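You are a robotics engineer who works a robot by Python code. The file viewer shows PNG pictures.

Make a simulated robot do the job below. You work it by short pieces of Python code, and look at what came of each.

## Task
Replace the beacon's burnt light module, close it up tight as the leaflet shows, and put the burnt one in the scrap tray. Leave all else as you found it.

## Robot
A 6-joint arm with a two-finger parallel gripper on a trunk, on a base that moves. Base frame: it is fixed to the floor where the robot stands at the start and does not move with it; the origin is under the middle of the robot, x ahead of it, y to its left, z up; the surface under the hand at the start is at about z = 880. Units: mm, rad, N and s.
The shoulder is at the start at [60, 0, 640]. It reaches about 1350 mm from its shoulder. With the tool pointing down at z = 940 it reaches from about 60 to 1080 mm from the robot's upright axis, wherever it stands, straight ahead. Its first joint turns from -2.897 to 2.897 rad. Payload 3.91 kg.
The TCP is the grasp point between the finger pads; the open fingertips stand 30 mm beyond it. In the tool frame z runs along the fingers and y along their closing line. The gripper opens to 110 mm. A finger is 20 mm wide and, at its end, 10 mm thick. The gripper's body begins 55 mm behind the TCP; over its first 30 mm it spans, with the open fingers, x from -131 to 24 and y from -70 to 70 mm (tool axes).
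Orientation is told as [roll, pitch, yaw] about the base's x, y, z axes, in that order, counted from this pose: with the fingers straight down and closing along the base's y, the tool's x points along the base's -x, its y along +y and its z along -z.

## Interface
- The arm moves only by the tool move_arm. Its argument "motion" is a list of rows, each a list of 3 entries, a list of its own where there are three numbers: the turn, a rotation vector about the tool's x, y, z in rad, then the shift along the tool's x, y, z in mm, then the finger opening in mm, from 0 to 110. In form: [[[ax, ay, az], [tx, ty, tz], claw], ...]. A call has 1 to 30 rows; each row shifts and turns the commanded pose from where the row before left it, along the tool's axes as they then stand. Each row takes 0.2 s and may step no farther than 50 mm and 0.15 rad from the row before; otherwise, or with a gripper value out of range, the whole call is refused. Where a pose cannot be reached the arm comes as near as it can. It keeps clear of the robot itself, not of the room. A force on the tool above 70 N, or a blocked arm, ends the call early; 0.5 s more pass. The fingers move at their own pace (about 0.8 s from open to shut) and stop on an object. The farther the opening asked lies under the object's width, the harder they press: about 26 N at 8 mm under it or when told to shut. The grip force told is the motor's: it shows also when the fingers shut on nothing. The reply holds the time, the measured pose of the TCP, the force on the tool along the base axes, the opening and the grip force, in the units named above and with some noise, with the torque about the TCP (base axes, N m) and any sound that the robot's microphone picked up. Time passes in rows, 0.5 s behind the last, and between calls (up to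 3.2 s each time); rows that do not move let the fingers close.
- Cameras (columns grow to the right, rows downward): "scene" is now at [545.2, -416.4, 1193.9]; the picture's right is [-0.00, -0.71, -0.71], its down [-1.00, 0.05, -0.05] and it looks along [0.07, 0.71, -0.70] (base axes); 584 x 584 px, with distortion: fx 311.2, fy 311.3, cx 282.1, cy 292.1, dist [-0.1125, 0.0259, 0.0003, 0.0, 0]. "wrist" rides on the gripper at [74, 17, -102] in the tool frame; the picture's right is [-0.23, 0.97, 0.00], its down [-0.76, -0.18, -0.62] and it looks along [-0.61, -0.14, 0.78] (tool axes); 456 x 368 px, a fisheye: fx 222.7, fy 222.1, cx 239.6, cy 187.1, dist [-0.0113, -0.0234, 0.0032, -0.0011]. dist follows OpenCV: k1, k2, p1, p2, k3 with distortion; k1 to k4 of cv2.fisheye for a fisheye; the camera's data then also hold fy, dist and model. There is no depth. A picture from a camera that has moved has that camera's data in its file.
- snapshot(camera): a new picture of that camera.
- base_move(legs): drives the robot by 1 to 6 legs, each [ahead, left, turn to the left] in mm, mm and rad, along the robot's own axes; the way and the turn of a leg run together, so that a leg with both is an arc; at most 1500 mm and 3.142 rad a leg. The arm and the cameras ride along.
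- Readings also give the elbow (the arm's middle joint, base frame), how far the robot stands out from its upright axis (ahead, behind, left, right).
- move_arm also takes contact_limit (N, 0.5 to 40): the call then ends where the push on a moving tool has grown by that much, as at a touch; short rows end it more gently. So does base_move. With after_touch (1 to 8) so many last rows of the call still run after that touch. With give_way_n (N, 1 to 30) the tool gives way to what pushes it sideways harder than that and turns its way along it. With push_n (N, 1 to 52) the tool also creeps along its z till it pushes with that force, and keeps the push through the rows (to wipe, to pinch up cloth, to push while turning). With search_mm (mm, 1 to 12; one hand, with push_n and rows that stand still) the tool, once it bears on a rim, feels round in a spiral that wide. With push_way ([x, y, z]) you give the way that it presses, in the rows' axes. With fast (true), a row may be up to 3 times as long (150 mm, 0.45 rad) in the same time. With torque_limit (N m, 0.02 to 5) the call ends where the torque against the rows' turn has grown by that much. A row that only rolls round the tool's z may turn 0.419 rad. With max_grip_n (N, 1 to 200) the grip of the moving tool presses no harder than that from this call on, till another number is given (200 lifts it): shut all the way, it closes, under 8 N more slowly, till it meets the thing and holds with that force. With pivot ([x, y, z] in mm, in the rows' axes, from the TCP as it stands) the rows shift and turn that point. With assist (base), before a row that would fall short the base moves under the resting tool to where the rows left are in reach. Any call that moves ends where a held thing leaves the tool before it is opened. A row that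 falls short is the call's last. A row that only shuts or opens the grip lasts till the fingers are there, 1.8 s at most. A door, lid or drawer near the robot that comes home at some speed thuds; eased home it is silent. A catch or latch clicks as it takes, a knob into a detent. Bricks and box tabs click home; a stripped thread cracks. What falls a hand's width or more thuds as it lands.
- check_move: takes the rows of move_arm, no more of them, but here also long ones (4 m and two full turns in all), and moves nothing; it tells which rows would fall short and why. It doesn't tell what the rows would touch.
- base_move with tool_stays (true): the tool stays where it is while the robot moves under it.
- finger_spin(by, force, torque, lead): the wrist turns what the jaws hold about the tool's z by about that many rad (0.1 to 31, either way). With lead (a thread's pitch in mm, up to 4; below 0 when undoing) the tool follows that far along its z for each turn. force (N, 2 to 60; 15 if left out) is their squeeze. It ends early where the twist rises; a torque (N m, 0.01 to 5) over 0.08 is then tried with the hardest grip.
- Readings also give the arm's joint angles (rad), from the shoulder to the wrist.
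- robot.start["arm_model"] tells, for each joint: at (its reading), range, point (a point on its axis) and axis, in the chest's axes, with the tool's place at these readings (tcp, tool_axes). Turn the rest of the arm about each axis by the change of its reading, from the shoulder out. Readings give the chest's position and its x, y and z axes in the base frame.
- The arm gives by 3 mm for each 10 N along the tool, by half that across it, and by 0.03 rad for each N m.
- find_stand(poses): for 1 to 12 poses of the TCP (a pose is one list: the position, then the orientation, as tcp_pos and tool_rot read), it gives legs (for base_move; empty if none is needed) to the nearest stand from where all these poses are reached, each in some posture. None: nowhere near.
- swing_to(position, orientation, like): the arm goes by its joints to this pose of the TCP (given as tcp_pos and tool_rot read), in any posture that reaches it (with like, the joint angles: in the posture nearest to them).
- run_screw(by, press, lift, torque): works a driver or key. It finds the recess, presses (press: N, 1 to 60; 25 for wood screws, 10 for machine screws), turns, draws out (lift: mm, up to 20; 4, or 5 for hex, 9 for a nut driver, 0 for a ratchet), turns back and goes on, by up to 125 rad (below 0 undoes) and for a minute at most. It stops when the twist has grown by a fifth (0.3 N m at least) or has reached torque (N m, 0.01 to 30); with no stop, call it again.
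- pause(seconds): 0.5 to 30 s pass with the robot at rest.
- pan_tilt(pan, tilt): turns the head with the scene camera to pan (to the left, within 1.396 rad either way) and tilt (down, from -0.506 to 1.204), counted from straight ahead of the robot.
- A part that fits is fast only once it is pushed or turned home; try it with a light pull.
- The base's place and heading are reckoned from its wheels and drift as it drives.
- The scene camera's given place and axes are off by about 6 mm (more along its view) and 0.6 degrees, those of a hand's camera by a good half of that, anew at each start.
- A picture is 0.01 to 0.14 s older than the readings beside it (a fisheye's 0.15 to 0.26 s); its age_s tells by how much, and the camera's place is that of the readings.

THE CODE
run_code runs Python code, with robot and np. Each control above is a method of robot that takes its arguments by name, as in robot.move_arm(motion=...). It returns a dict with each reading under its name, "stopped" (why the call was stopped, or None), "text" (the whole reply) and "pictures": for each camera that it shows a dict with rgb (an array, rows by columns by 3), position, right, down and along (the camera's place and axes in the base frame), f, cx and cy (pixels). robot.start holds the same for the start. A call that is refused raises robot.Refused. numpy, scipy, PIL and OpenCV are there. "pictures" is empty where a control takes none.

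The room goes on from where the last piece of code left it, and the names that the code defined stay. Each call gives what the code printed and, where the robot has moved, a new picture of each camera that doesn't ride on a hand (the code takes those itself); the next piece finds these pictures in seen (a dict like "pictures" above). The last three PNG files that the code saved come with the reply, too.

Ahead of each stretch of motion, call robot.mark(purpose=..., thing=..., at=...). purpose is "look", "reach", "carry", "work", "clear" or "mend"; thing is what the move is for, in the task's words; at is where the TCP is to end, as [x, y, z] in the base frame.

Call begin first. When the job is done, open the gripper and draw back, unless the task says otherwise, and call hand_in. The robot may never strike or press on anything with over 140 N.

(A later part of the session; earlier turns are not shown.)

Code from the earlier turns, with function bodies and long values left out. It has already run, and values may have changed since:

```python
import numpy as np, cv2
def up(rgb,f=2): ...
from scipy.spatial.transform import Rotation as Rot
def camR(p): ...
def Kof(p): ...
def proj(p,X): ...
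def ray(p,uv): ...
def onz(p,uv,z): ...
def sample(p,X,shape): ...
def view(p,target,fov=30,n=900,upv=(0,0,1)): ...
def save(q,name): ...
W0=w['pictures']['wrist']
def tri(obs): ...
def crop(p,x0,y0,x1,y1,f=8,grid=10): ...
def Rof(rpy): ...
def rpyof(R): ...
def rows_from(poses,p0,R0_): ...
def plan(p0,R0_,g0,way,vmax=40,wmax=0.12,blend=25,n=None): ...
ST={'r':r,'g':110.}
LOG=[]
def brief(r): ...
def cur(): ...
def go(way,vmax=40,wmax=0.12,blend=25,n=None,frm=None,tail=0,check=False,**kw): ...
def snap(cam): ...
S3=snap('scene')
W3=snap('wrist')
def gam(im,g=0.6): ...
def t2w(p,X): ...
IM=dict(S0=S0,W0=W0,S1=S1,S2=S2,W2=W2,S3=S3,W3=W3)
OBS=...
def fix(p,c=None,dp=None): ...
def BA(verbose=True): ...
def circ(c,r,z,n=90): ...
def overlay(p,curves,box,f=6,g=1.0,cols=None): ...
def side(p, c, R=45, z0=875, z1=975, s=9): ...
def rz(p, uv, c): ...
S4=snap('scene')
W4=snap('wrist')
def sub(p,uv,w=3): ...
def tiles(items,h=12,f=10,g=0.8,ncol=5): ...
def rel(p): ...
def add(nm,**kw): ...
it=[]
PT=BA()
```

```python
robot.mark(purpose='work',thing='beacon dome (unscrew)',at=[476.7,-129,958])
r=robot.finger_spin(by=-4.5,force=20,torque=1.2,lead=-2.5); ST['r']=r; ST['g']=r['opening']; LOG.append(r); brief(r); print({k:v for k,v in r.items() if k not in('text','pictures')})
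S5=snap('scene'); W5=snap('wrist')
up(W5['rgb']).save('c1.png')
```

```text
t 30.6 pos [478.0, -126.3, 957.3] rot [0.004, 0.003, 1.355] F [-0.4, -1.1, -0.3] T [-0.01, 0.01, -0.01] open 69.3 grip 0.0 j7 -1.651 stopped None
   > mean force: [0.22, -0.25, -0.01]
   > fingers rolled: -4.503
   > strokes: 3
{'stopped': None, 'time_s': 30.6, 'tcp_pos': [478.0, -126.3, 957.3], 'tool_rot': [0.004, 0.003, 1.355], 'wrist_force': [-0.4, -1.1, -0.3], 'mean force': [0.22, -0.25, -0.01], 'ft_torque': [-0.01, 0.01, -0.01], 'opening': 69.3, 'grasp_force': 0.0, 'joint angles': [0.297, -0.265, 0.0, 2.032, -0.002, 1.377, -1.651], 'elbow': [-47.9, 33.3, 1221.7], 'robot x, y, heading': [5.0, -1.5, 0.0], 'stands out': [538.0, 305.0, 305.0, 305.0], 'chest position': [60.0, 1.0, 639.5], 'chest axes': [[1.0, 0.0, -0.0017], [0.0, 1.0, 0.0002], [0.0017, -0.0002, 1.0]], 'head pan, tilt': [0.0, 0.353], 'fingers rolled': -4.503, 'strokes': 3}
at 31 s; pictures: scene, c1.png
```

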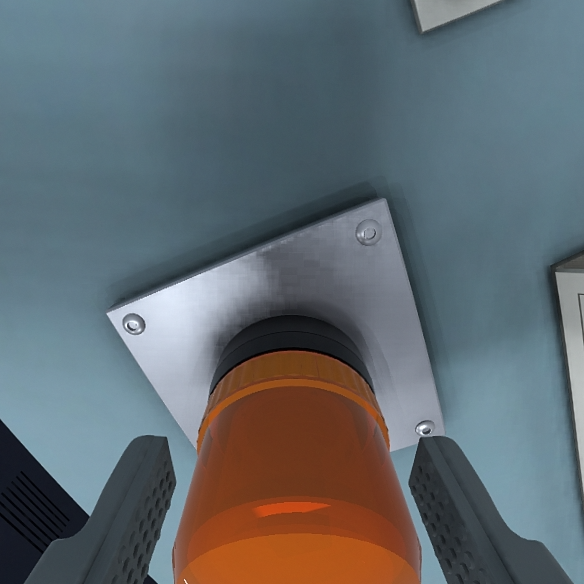

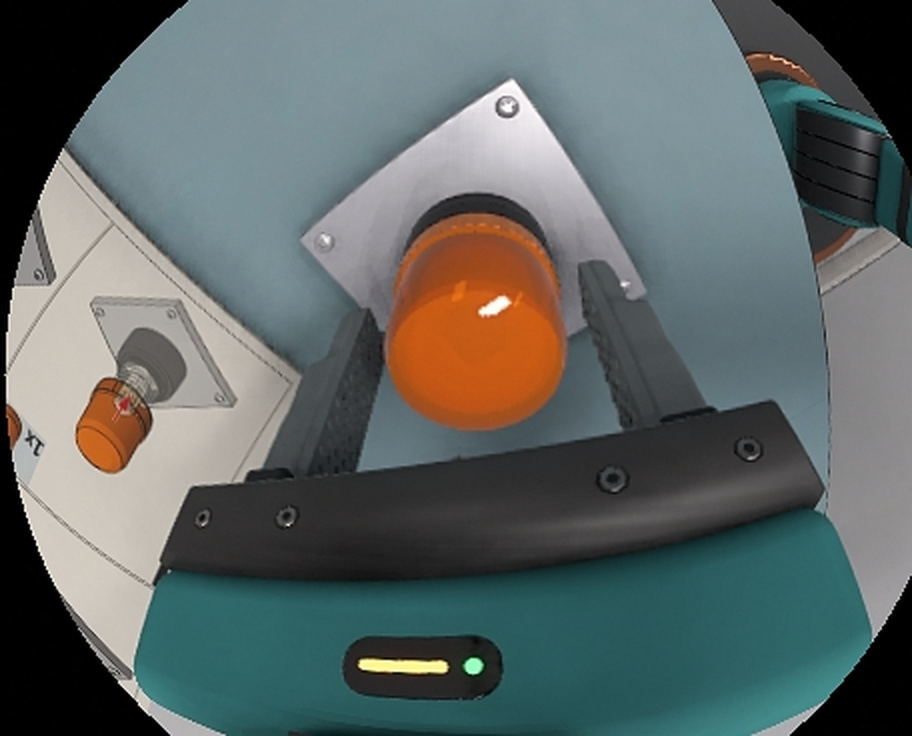

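```python
IM['S5']=S5; IM['W5']=W5
for k in ('S5','W5'):
    a,B=rel(IM[k]); ref=rel(W3 if k[0]=='W' else S3)[1]; print(k,a.round(2),Rot.from_matrix(B@ref.T).as_rotvec().round(4))
def pred(nms,filt='psltm',**kw):
    it=[]
    for nm in nms:
        P=IM[nm]
        for k in PT:
            if (PT[k]-P['position'])@P['along']<0: continue
            uv=proj(fix(P),PT[k])[0]
            if 5<uv[0]<P['rgb'].shape[1]-5 and 5<uv[1]<P['rgb'].shape[0]-5 and k[0] in filt: it.append((P,uv)); print(len(it),nm,k,uv.round(1))
    return tiles(it,ncol=6,f=8)
save(pred(['S5','W5']),'c0.png')
save(np.vstack([gam(crop(S4,190,295,400,410,5),0.6),gam(crop(S5,190,300,400,415,5),0.6)]),'c1.png')
```

```text
S5 [-73.68   0.32 -31.12] [ 0.001 -0.    -0.001]
W5 [  76.07   18.19 -100.4 ] [ 0.002 -0.003 -0.   ]
1 S5 pFL [383.1 197.8]
2 S5 pFR [443.7 432.9]
3 S5 pNR [228.8 494.4]
4 S5 pNL [104.8 311.4]
5 S5 sFL [365.8 231.1]
6 S5 sFR [422.5 425.6]
7 S5 sNR [236.  481.9]
8 S5 sNL [133.5 323.2]
9 S5 lin [574.5 292.2]
10 S5 lco [552.4 271.3]
11 S5 tNR [420.1  31.6]
12 W5 pFL [225.8 198. ]
13 W5 pFR [148.4 119.1]
14 W5 pNR [255.3  36.8]
15 W5 pNL [323. 145.]
16 W5 sFL [227.6 189.1]
17 W5 sFR [161.2 119.4]
18 W5 sNR [252.7  51.6]
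19 W5 sNL [311.3 142.9]
20 W5 lin [145.8 190.8]
21 W5 lco [155.5 191.1]
22 W5 tFR [207.6 238.2]
23 W5 tNR [230.4 227.7]
24 W5 tNL [272.9 263.7]
25 W5 mFL [226.2 273.8]
26 W5 mFR [219.1 268.9]
27 W5 mNR [228.5 265.3]
28 W5 mNL [235.5 270.5]
at 31 s; pictures: c0.png, c1.png
```

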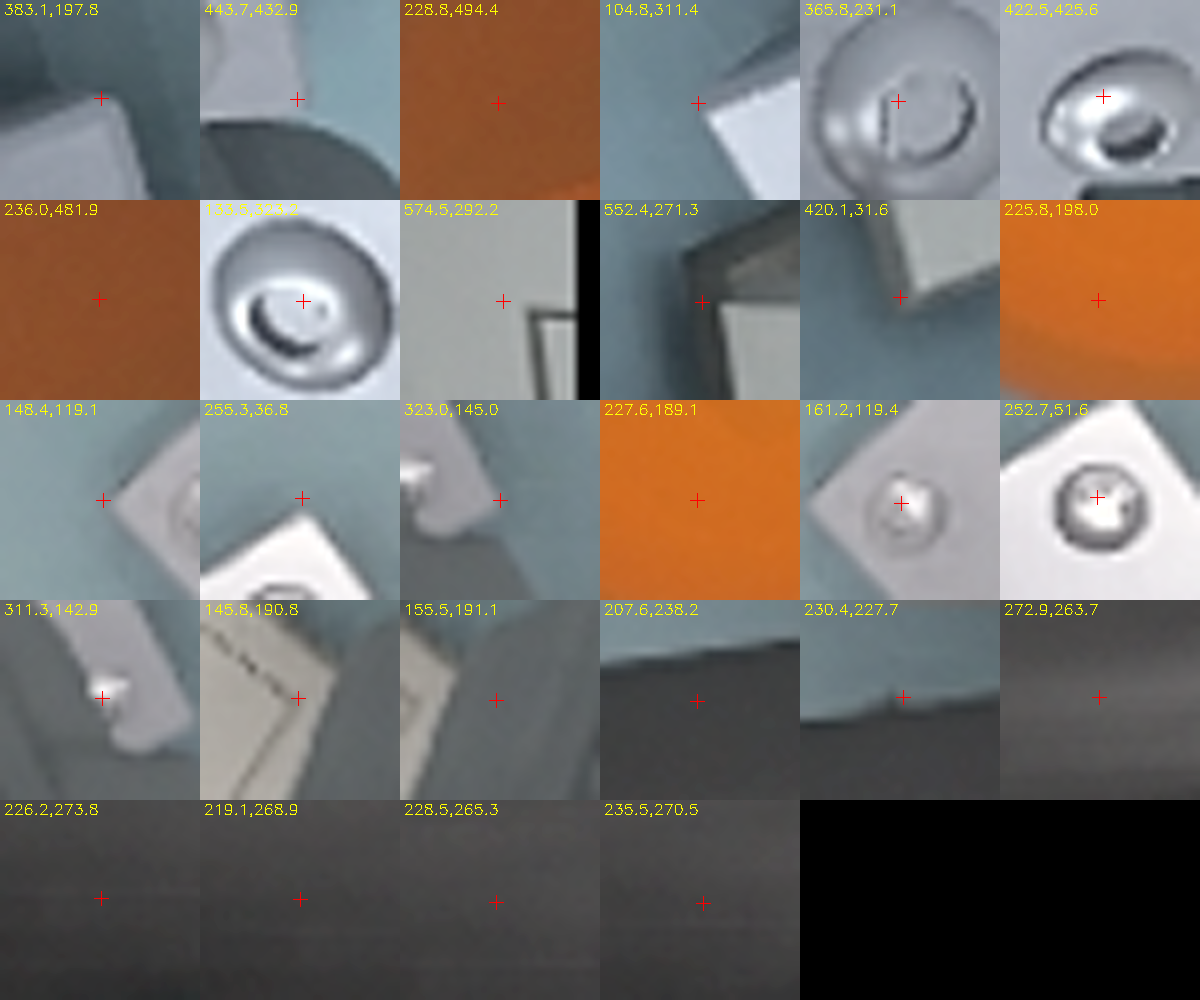

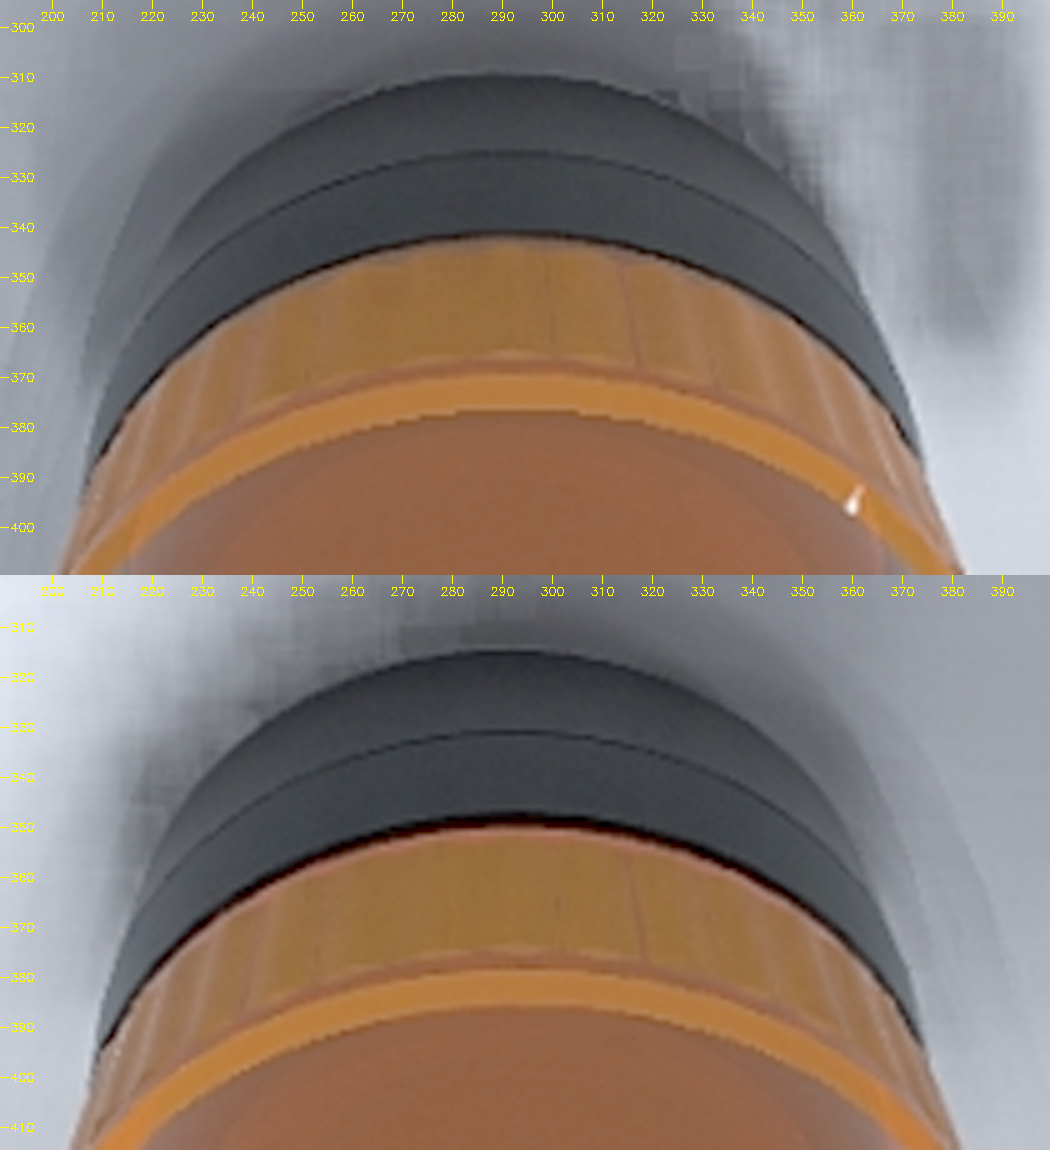

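```python
a=np.hstack([crop(S4,150,420,190,490,7),crop(S4,400,420,440,490,7),crop(S5,150,420,190,490,7),crop(S5,400,420,440,490,7)])
b=np.hstack([crop(W4,170,145,198,185,10),crop(W4,282,122,310,162,10),crop(W5,170,145,198,185,10),crop(W5,282,122,310,162,10)])
save(gam(np.vstack([a,b]),0.6),'c0.png')
g=lambda p:cv2.cvtColor(p['rgb'],cv2.COLOR_RGB2GRAY).astype(np.float32)
for P in (W0,W3,W4,W5): print(cv2.phaseCorrelate(g(W4)[300:360,160:265],g(P)[300:360,160:265]))
for i in '2345':
    s_,w_=IM['S'+i],IM['W'+i]; Rw=camR(w_); print(i,Rw.T@(s_['position']-w_['position']),Rot.from_matrix(Rw.T@camR(s_)).as_rotvec().round(4).tolist())
```

```text
((-0.03567803046558993, -0.0018216584463317531), 0.938987546717679)
((-0.02354093380681377, 0.020858642981348652), 0.9601594657073786)
((0.0, 0.0), 1.0)
((-0.05610693054039473, 0.04086531537684479), 0.9293070928550061)
2 [ 16.741  72.91  147.898] [0.0547, -1.4305, 2.5417]
3 [ 18.154  73.621 147.667] [0.0539, -1.4266, 2.542]
4 [ 16.681  72.997 147.923] [0.0545, -1.4307, 2.5417]
5 [ 16.756  73.785 147.7  ] [0.0539, -1.4295, 2.5395]
at 31 s; pictures: c0.png
```

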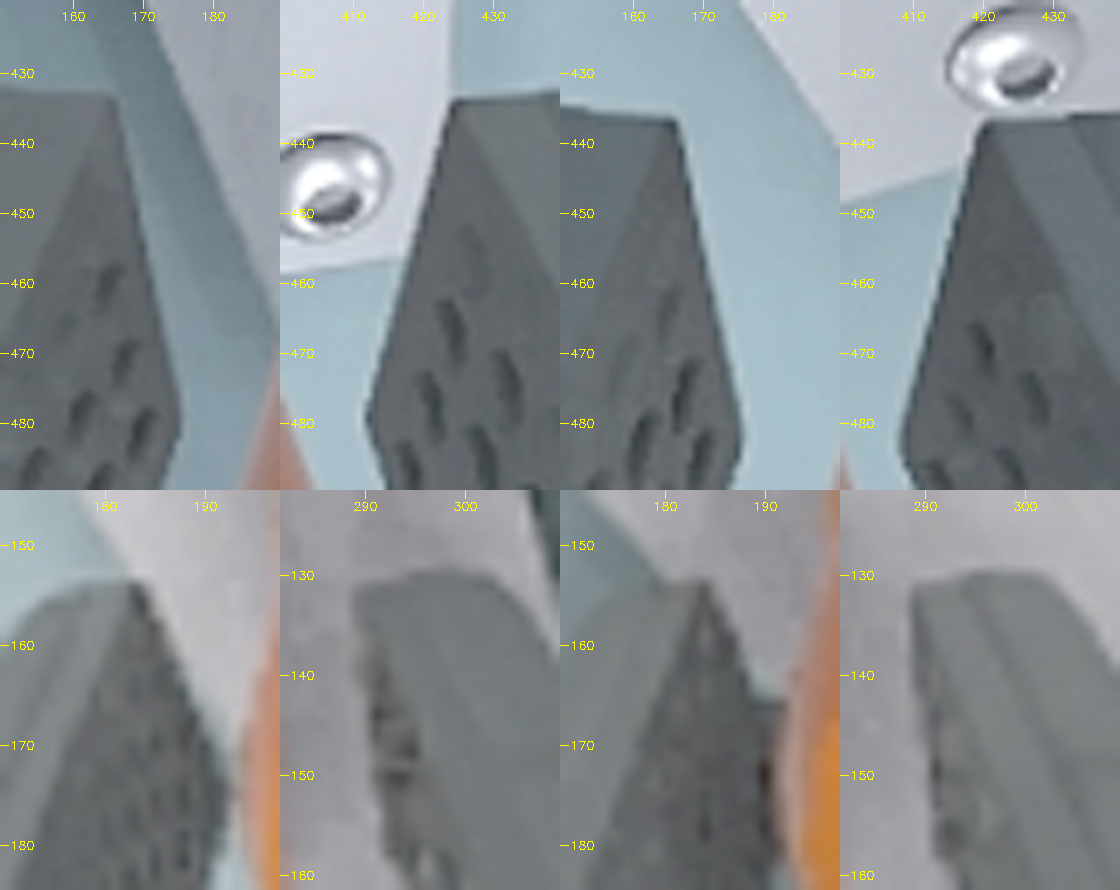

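```python
robot.mark(purpose='work',thing='beacon dome (unscrew)',at=[477,-128,962])
r=robot.finger_spin(by=-20,force=15,torque=1.0,lead=-2.0); ST['r']=r; ST['g']=r['opening']; LOG.append(r); brief(r)
S6=snap('scene'); W6=snap('wrist')
up(W6['rgb']).save('c1.png'); save(gam(crop(S6,170,280,420,460,5),0.6),'c0.png')
```

```text
t 98.0 pos [476.2, -129.0, 968.2] rot [-0.003, 0.0, 2.223] F [-1.2, -0.3, -0.3] T [0.0, 0.0, 0.01] open 54.2 grip 15.1 j7 -2.524 stopped it has come off its thread and is still held
   > fingers rolled: -16.581
   > strokes: 6
   > stopped: it has come off its thread and is still held
at 98 s; pictures: scene, c1.png, c0.png
```

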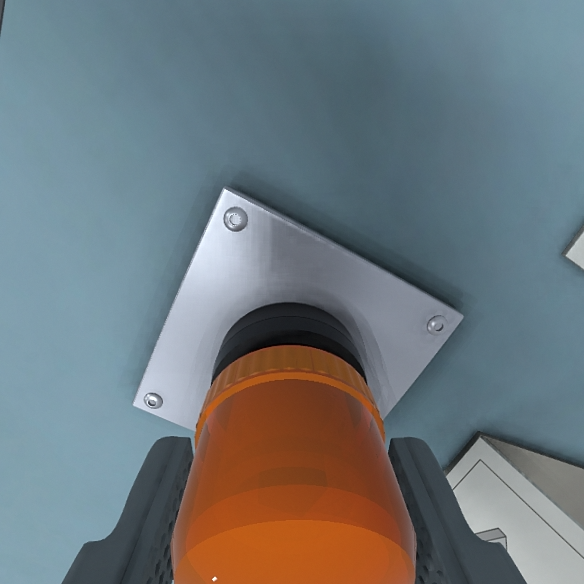

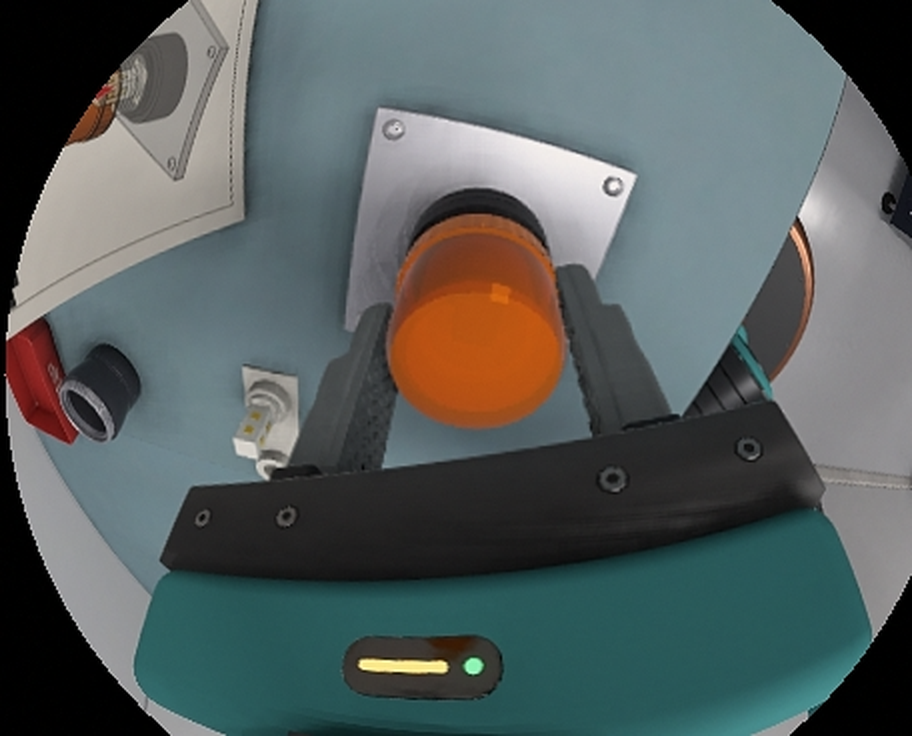

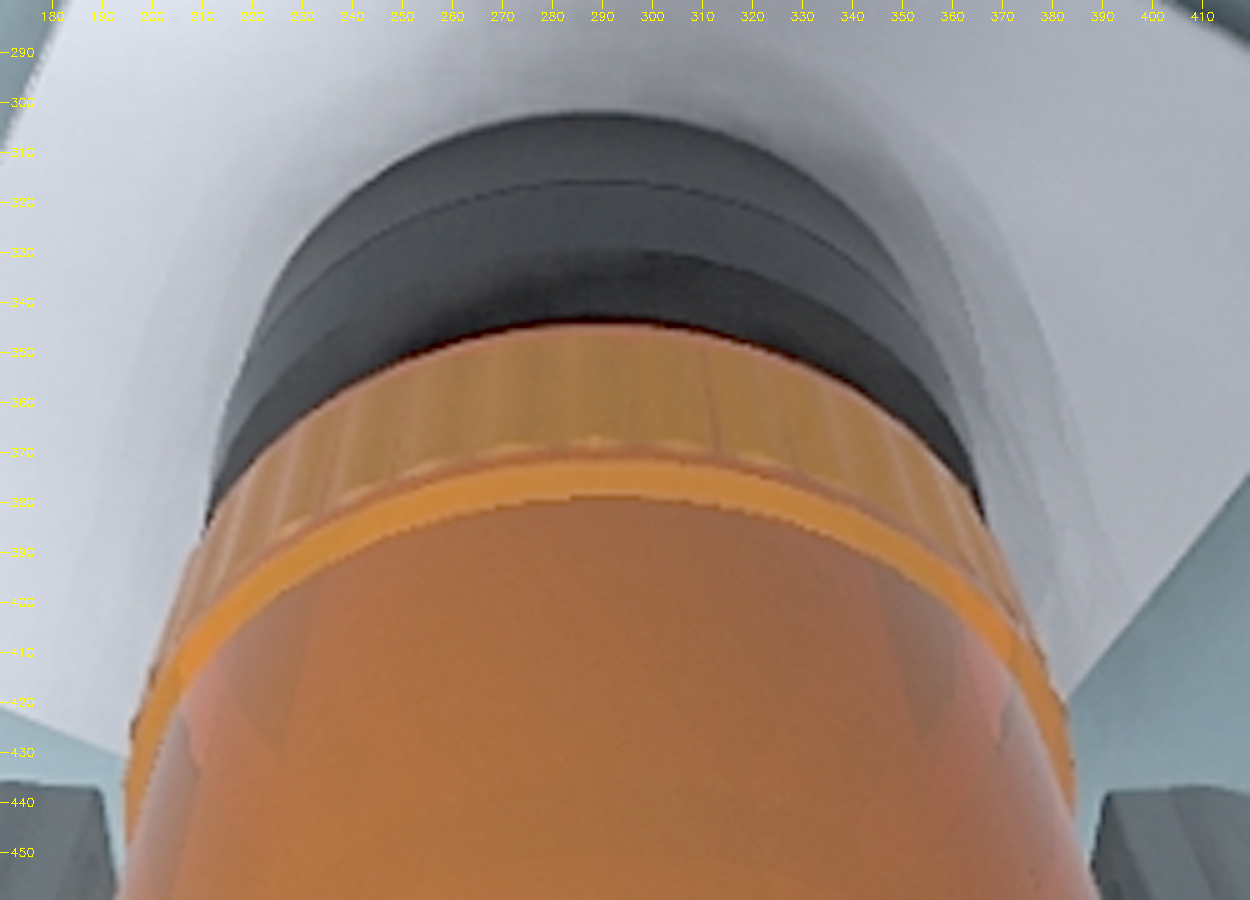

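```python
def plan(p0,R0_,g0,way,vmax=40,wmax=0.12,blend=25,n=None):
    P=[np.array(p0,float)]+[np.array(w[0],float) for w in way]; Rs=[R0_]+[w[1] for w in way]; G=[w[2] for w in way]
    L=[max(np.linalg.norm(P[i+1]-P[i]),np.linalg.norm(Rot.from_matrix(Rs[i].T@Rs[i+1]).as_rotvec())*vmax/wmax,1e-3) for i in range(len(way))]
    s=np.r_[0,np.cumsum(L)]; T=s[-1]
    rv=np.array([Rot.from_matrix(R0_.T@R).as_rotvec() for R in Rs]); D=np.c_[np.array(P),rv]
    def f(x):
        w=min(blend,x,T-x); xs=np.linspace(x-w,x+w,21)
        return np.array([np.interp(xs,s,D[:,k]).mean() for k in range(6)])
    if n is None: n=int(np.ceil(T/vmax))+2
    k=np.arange(n)+0.5; v=np.minimum(1,np.minimum(k,n-k)/2.0); c=np.cumsum(v)/v.sum()*T; c[-1]=T
    out=[]
    for x in c:
        d=f(x); i=min(np.searchsorted(s,x,side='left')-1,len(G)-1); out.append((d[:3],R0_@Rot.from_rotvec(d[3:6]).as_matrix(),float(G[max(i,0)])))
    return out
def Y(y): return Rof([0,0,y])
IM['S6']=S6; IM['W6']=W6
DOME_OFF=cur()
robot.mark(purpose='carry',thing='beacon dome',at=[475,-335,926])
p,R=cur()
r=go([(p+[0,0,52],R,0)],vmax=15,max_grip_n=15)
S7=snap('scene'); W7=snap('wrist')
save(gam(crop(S7,190,200,400,420,5),0.7),'c0.png'); up(W7['rgb'],2.5).save('c1.png')
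```

```text
t 99.5 pos [477.1, -130.0, 1019.4] rot [-0.003, 0.0, 2.223] F [0.6, 0.2, 0.3] T [0.02, -0.02, 0.0] open 54.2 grip 15.9 j7 -2.525 stopped None
   > joints allow a turn about the tool's z of: [5.411, -0.349]
at 100 s; pictures: scene, c0.png, c1.png
```

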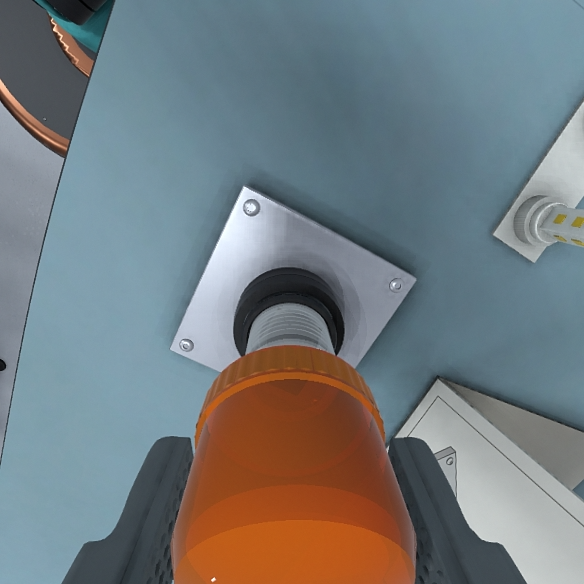

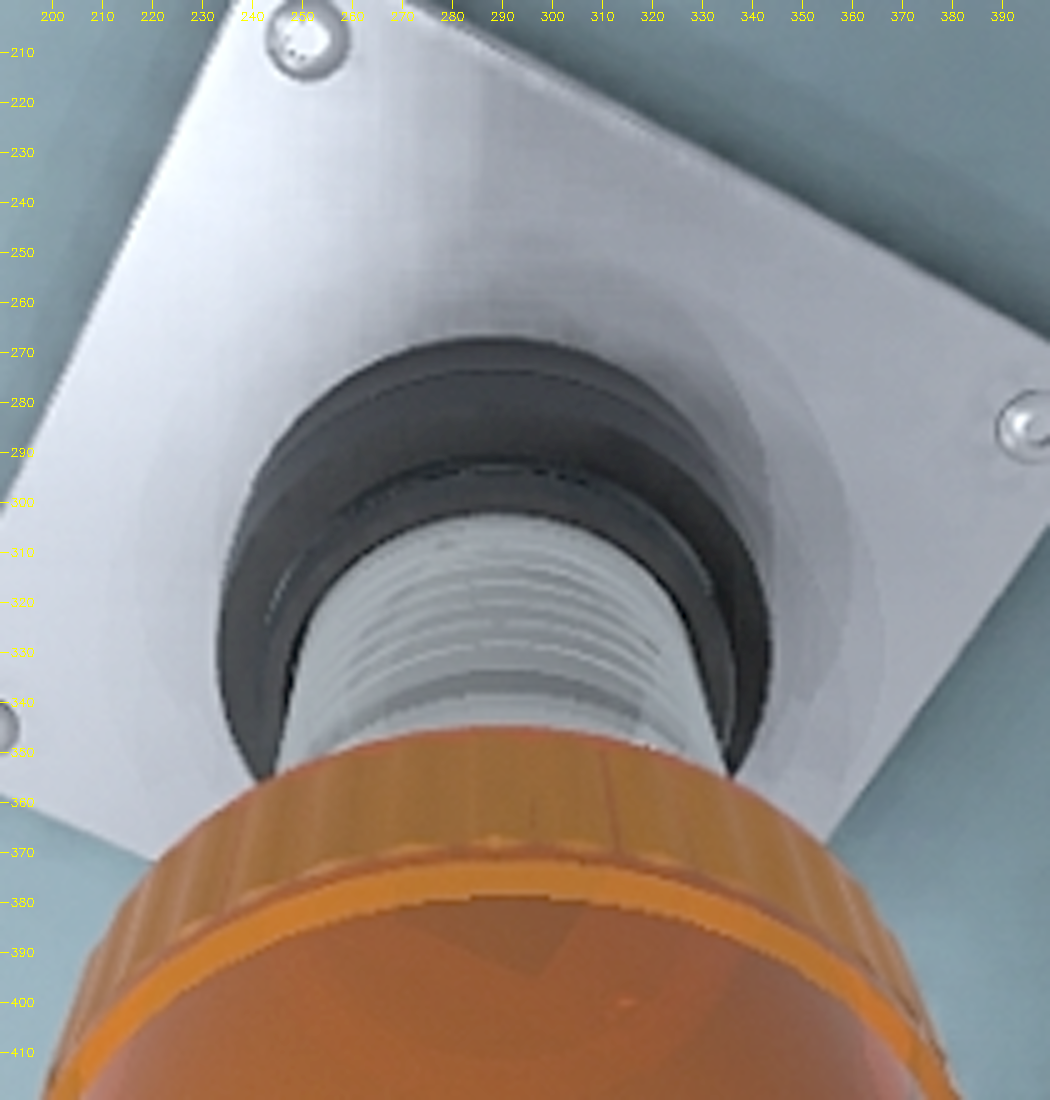

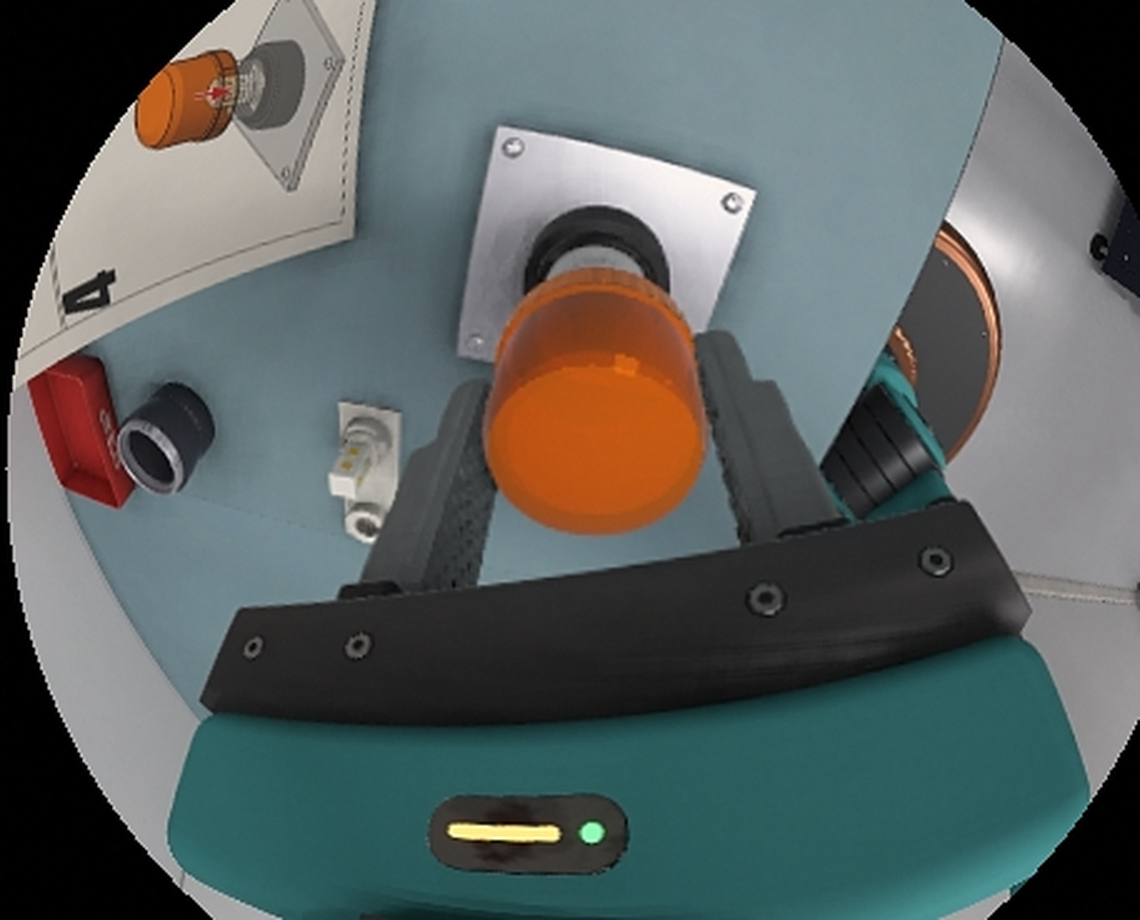

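```python
IM['S7']=S7; IM['W7']=W7
r=go([([476,-250,1019],Y(1.75),0),([475,-335,990],Y(1.3),0),([475,-335,934],Y(1.2),0)],vmax=35,wmax=0.13,blend=30)
p,R=cur()
r=go([([475,-335,920],Y(1.2),0)],n=7,contact_limit=3)
S8=snap('scene'); W8=snap('wrist'); up(W8['rgb'],2).save('c1.png')
```

```text
t 102.3 pos [474.2, -334.7, 933.6] rot [-0.003, -0.003, 1.197] F [0.6, 0.7, -0.3] T [0.01, 0.02, -0.02] open 54.2 grip 15.0 j7 -1.878 stopped None
   > joints allow a turn about the tool's z of: [4.887, -1.047]
t 103.8 pos [475.4, -333.5, 926.7] rot [-0.005, -0.001, 1.197] F [-0.4, -1.1, 1.1] T [-0.1, 0.0, 0.0] open 53.9 grip 15.2 j7 -1.876 stopped stopped in row 5: the force on the tool changed by as much as was asked; the commanded pose now lies on the row's line, as far along as the tool got
   > joints allow a turn about the tool's z of: [4.887, -1.047]
   > stopped in row 5: the force on the tool changed by as much as was asked; the commanded pose now lies on the row's line, as far along as the tool got
at 104 s; pictures: scene, c1.png
```

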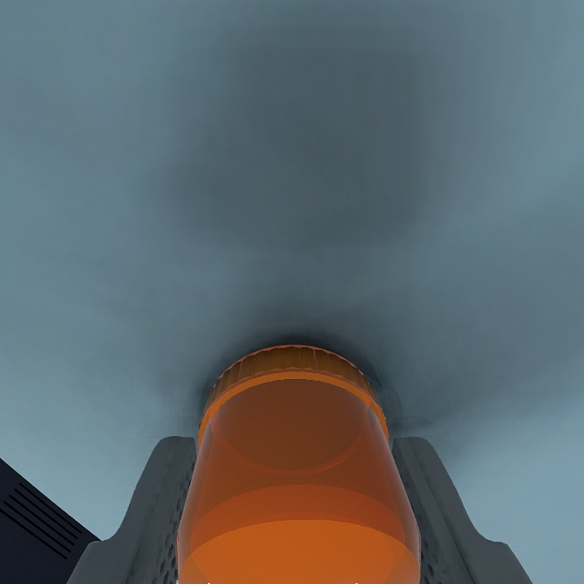

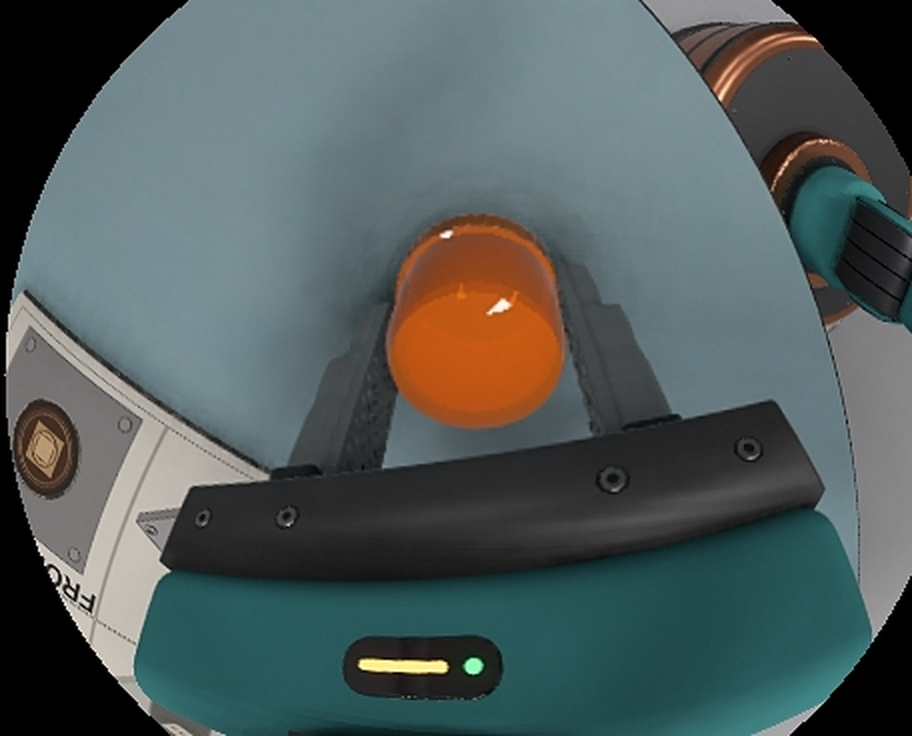

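```python
DOME_PARK=cur(); p,R=cur()
robot.mark(purpose='clear',thing='beacon dome',at=(p+[0,0,50]).tolist())
def still(g,n=1,**kw):
    r=robot.move_arm(motion=[[[0,0,0],[0,0,0],float(g)]]*n,**kw); ST['r']=r; ST['g']=g; LOG.append(r); brief(r); return r
still(70)
robot.mark(purpose='reach',thing='lens',at=[477,-129,1008])
YP=0.176
r=go([(p+[0,0,62],R,70),([476,-270,1012],Y(0.85),70),([477,-129,1008],Y(YP),70)],vmax=35,wmax=0.13,blend=25)
S9=snap('scene'); W9=snap('wrist'); IM['S9']=S9; IM['W9']=W9
save(gam(crop(S9,200,250,390,450,6),0.7),'c0.png'); save(gam(crop(W9,190,70,290,180,10),0.7),'c1.png')
```

```text
t 104.5 pos [475.5, -334.0, 926.3] rot [-0.003, -0.003, 1.197] F [0.7, -0.3, -0.4] T [0.03, -0.01, 0.0] open 70.2 grip 0.0 j7 -1.878 stopped None
   > mean force: [-0.06, -0.33, 0.18]
   > joints allow a turn about the tool's z of: [4.887, -1.047]
t 107.3 pos [474.3, -127.8, 1009.9] rot [-0.005, 0.008, 0.184] F [0.4, 0.6, -0.7] T [0.01, 0.0, 0.02] open 70.2 grip 0.0 j7 -0.476 stopped None
   > joints allow a turn about the tool's z of: [3.491, -2.443]
at 107 s; pictures: scene, c0.png, c1.png
```

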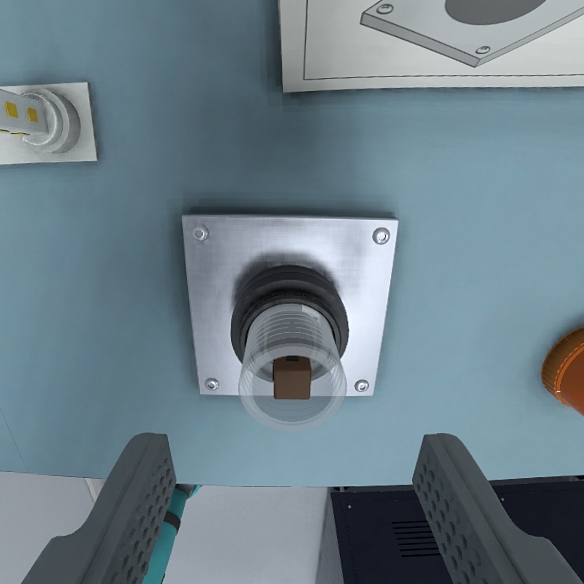

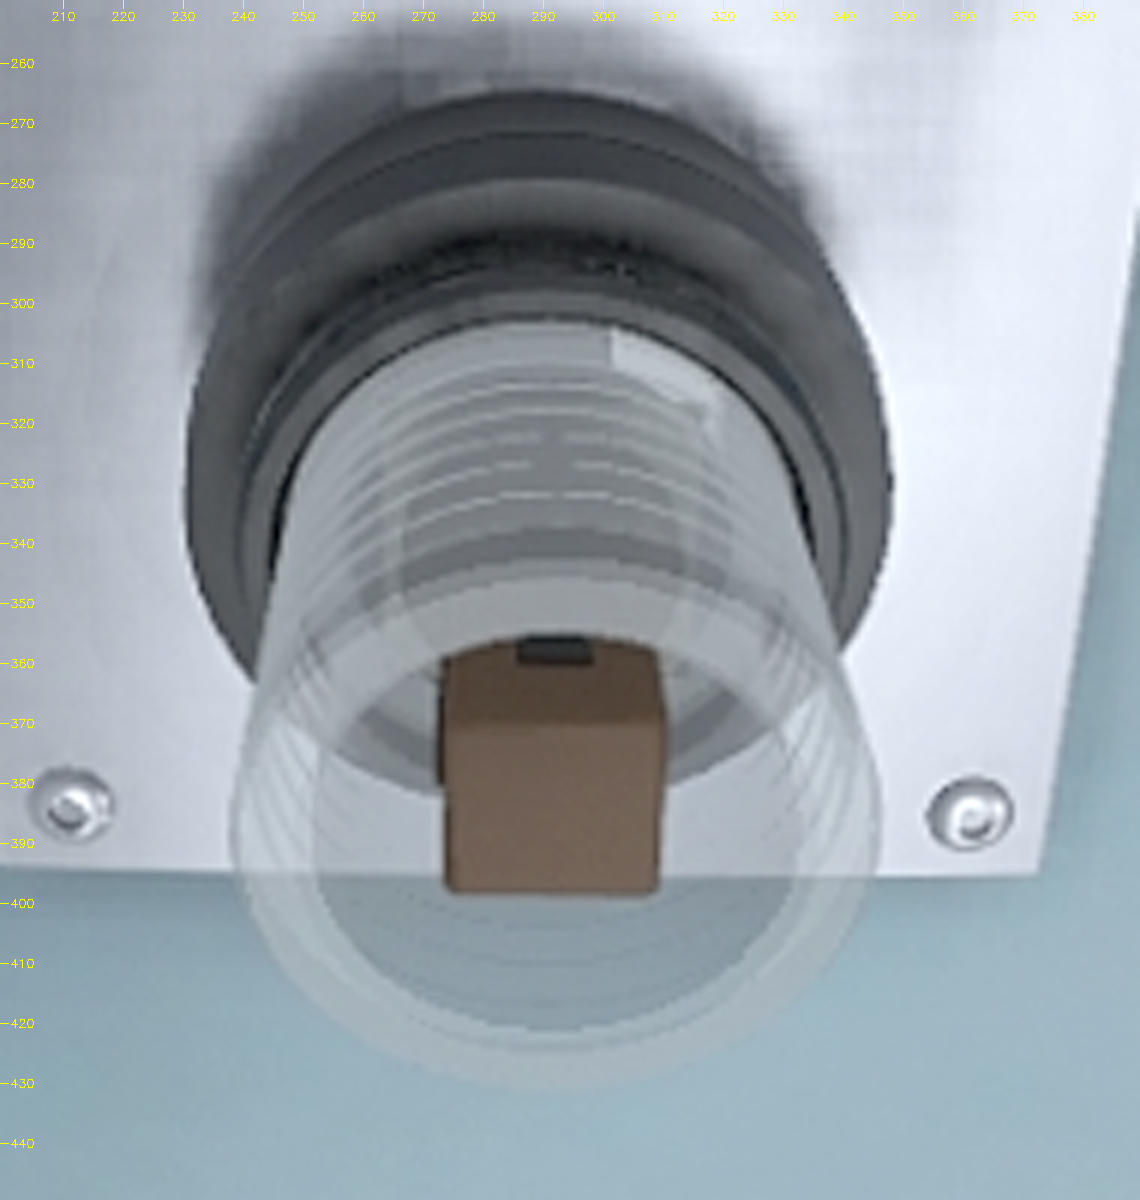

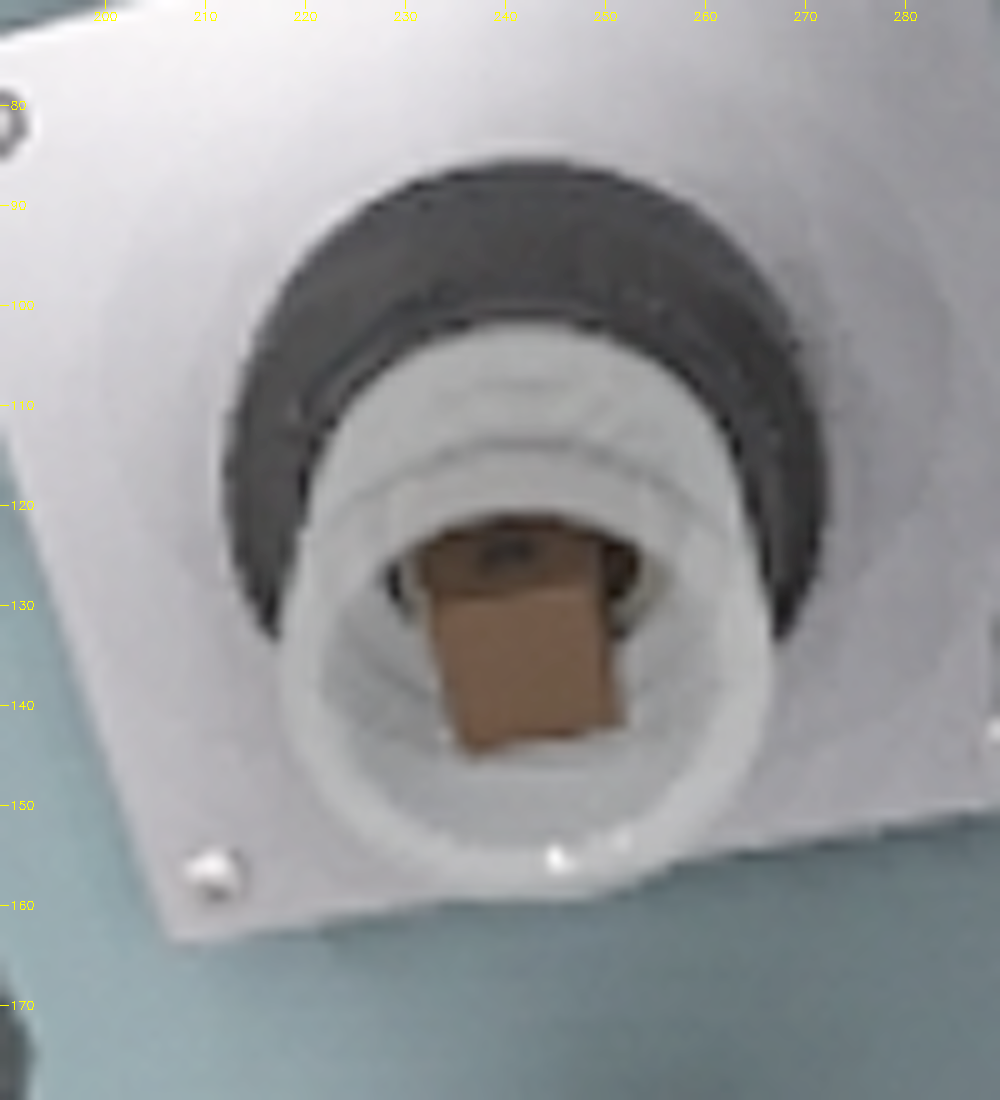

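```python
def pred2(nms,keys,w=4):
    it=[]; out=[]
    for nm in nms:
        P=IM[nm]
        for k in keys:
            if (PT[k]-P['position'])@P['along']<0: continue
            uv=proj(fix(P),PT[k])[0]
            if 8<uv[0]<P['rgb'].shape[1]-8 and 8<uv[1]<P['rgb'].shape[0]-8:
                c=P['rgb'][int(uv[1])-3:int(uv[1])+4,int(uv[0])-3:int(uv[0])+4].reshape(-1,3).astype(float)
                if c.max()<95 or (c[:,0]-c[:,2]).mean()>50: continue
                u=sub(P,uv,w); it.append((P,u)); out.append((nm,k,u)); print(len(it),nm,k,np.round(u,1),np.round(np.array(u)-uv,1))
    return tiles(it,h=8,ncol=8,f=9),out
im,cand=pred2(['S4','W4','S5','W5','S6','W6','S7','W7','S9','W9'],['pFL','pFR','pNR','pNL','lin','tFR','tNR','tNL'])
save(im,'c0.png')
```

```text
1 S4 pFL [115.2 268.5] [-1.5 -0.4]
2 S4 pFR [423.6 219. ] [-0.5 -0.4]
3 S4 pNR [422.4 453.8] [-0.  0.]
4 S4 lin [238.5  35.4] [-0.7 -1.6]
5 W4 pNR [151.9 102.9] [0.7 0.5]
6 W4 pNL [279.   46.3] [0.3 0.4]
7 W4 lin [276.  221.8] [0. 0.]
8 W4 tFR [359.5 192.4] [0.8 0.5]
9 W4 tNR [357.8 168.3] [0.5 1.4]
10 W4 tNL [428.3 142.1] [0.3 0.5]
11 S5 pFL [385.1 197.8] [ 1.9 -0. ]
12 S5 pFR [443.2 435.6] [-0.5  2.7]
13 S5 pNL [105.6 313.1] [0.8 1.7]
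14 S5 lin [577.8 293.4] [3.3 1.2]
15 S5 tNR [422.1  31.6] [ 2.  -0.1]
16 W5 pFR [149.3 119.6] [0.9 0.5]
17 W5 pNR [255.7  38.8] [0.4 2. ]
18 W5 pNL [322.5 146.8] [-0.5  1.8]
19 W5 lin [147.9 193.6] [2.1 2.9]
20 W5 tNR [228.4 227.9] [-2.   0.3]
21 S6 pFL [463.7 315.7] [2.  1.4]
22 S6 pNR [132.2 404.5] [0.5 0.7]
23 S6 pNL [223.5 187.7] [-0.7  1.8]
24 S6 lin [479.8 458.8] [1.6 2.4]
25 S6 tNR [564.8 255.2] [2.  1.7]
26 W6 pFL [175.7 166. ] [2.8 2.6]
27 W6 pFR [188.6  53.5] [-0.3  0.7]
28 W6 pNR [317.9  87.2] [-0.9  1. ]
29 W6 lin [116.4 101.6] [0. 0.]
30 W6 tFR [120.8 182.5] [-0.6  0.5]
31 W6 tNR [148.2 188.5] [-0.9  0.5]
32 S7 pFL [416.5 278.8] [1.3 1.6]
33 S7 pNR [169.4 348.7] [0.6 0.4]
34 S7 pNL [243.4 185.5] [-0.   1.8]
35 S7 lin [437.6 395.4] [1.1 1.8]
36 S7 tFR [533.7 262.6] [1.  0.2]
37 S7 tNR [492.2 234.2] [1.  1.6]
38 W7 pFL [182.4 141.6] [0.6 1.9]
39 W7 pFR [198.8  49.9] [0.9 1.2]
40 W7 pNR [302.1  76.5] [0.8 1.8]
41 W7 lin [136.5  86.9] [0. 0.]
42 W7 tFR [134.8 160.3] [-0.3  1.9]
43 W7 tNR [159.3 164.8] [-0.2  1.6]
44 S9 pFL [181.6 215. ] [-1.  -0.2]
45 S9 pFR [397.6 219.8] [-1.2 -0.1]
46 S9 pNR [372.1 395. ] [-0.9  0.1]
47 S9 pNL [199.6 393.6] [-0.3 -0.2]
48 S9 lin [303.4  79.4] [-0.2 -0.4]
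49 S9 tFR [87.1 81.7] [-0.1  0.2]
50 S9 tNR [ 96.7 160.3] [-0.   0.3]
51 W9 pFR [208.2 163.4] [2.2 0.1]
52 W9 pNR [178.2  77.1] [2.1 0.4]
53 W9 pNL [285.6  53.7] [2.3 1.1]
54 W9 lin [256.6 195.8] [0. 0.]
55 W9 tNR [331.3 161.8] [0.6 3. ]
56 W9 tNL [396.7 151.3] [0.6 2.5]
at 107 s; pictures: c0.png
```

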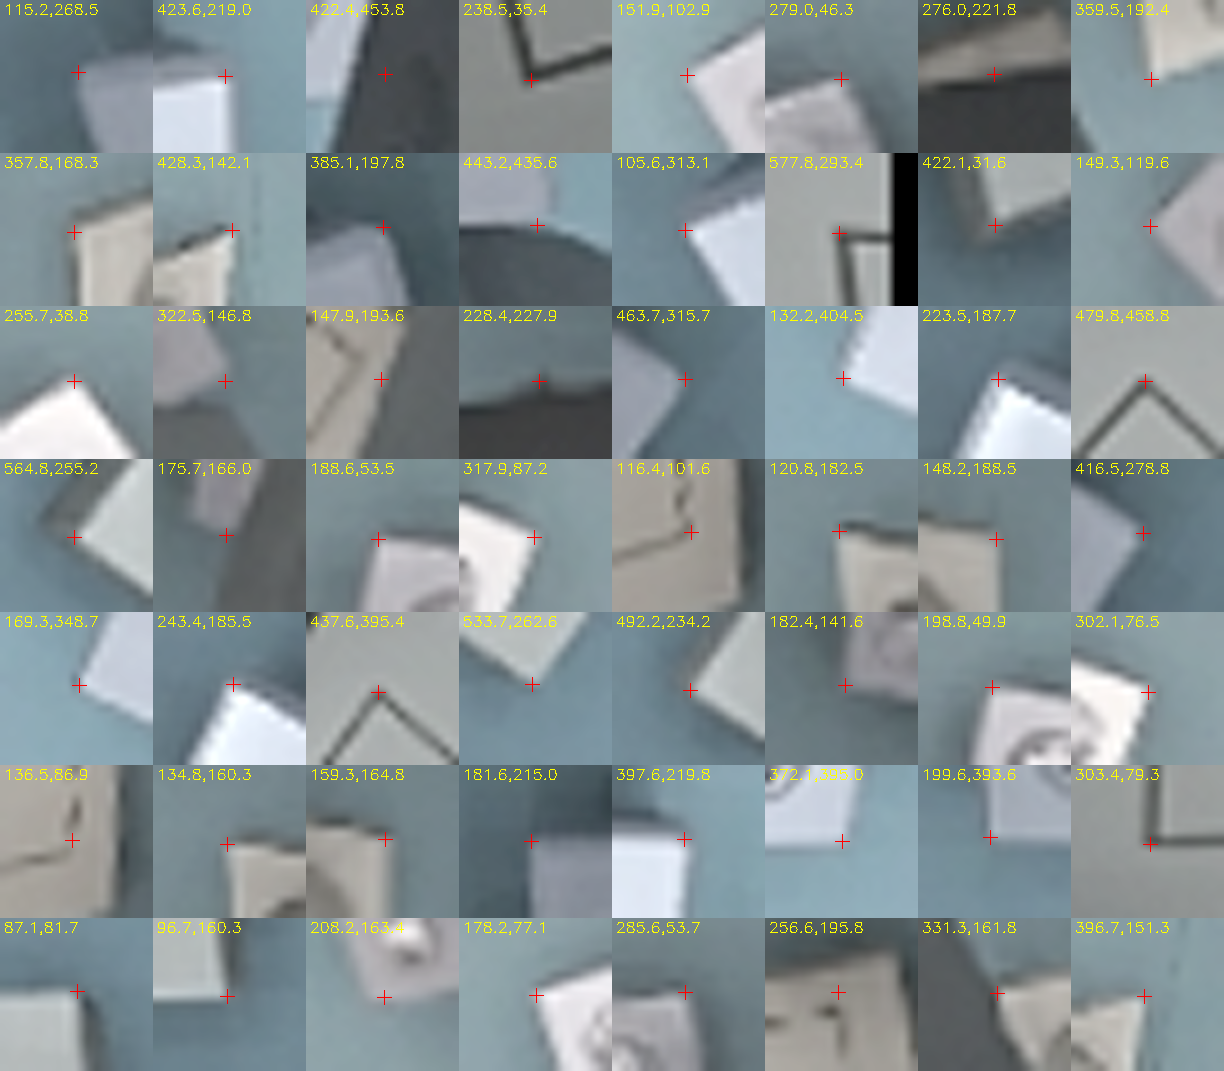

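```python
bad={3,7,12,20,26}; adj={19:(145.7,191.2),29:(116.1,102.3),41:(136.7,88.4),51:(207.0,163.7),54:(257,197.9),4:(238.5,35.1),14:(578.1,293.8),24:(479.8,459.3),35:(437.6,395.9),48:(303.7,79.0),1:(115.7,268.8),2:(424.0,219.2),6:(279.4,46.3),9:(357.8,167.8),18:(322.7,146.4)}
for i,(nm,k,u) in enumerate(cand,1):
    if i not in bad: OBS[k][nm]=adj.get(i,u)
OPEN={'0':110.2,'2':110.2,'3':89.9,'4':70.1,'5':69.3,'6':54.2,'7':54.2,'9':70.2}
g0={'S2':[(99,430.3),(489.3,430.7)],'S3':[(131.8,431.8),(457.3,432)],'S4':[(166,433.5),(424,434)],'S5':[(166,436.5),(420,437)],'S6':[(190,437),(391,437.7)],'S7':[(190,437),(391,437.7)],'S9':[(166,433.5),(424,434)]}
it=[]
for nm,l in g0.items():
    for uv in l: u=sub(IM[nm],uv,4); it.append((IM[nm],u)); print(nm,np.round(u,1))
for nm,l in {'W4':[(183.5,153.7),(288.7,131.7)],'W5':[(184,153.5),(288.4,131.5)],'W9':[(183.5,153.7),(288.7,131.7)]}.items():
    for uv in l: it.append((IM[nm],uv))
save(tiles(it,h=8,ncol=8,f=9,g=0.6),'c0.png')
```

```text
S2 [100.2 433.8]
S2 [490.2 430.3]
S3 [131.7 431.6]
S3 [457.4 432.3]
S4 [165.8 432.9]
S4 [423.8 433.8]
S5 [166.1 436.3]
S5 [422.8 434.7]
S6 [190.5 437.6]
S6 [390.5 438. ]
S7 [190.8 437.9]
S7 [393.8 437.4]
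S9 [166.2 433.6]
S9 [423.9 434.2]
at 107 s; pictures: c0.png
```

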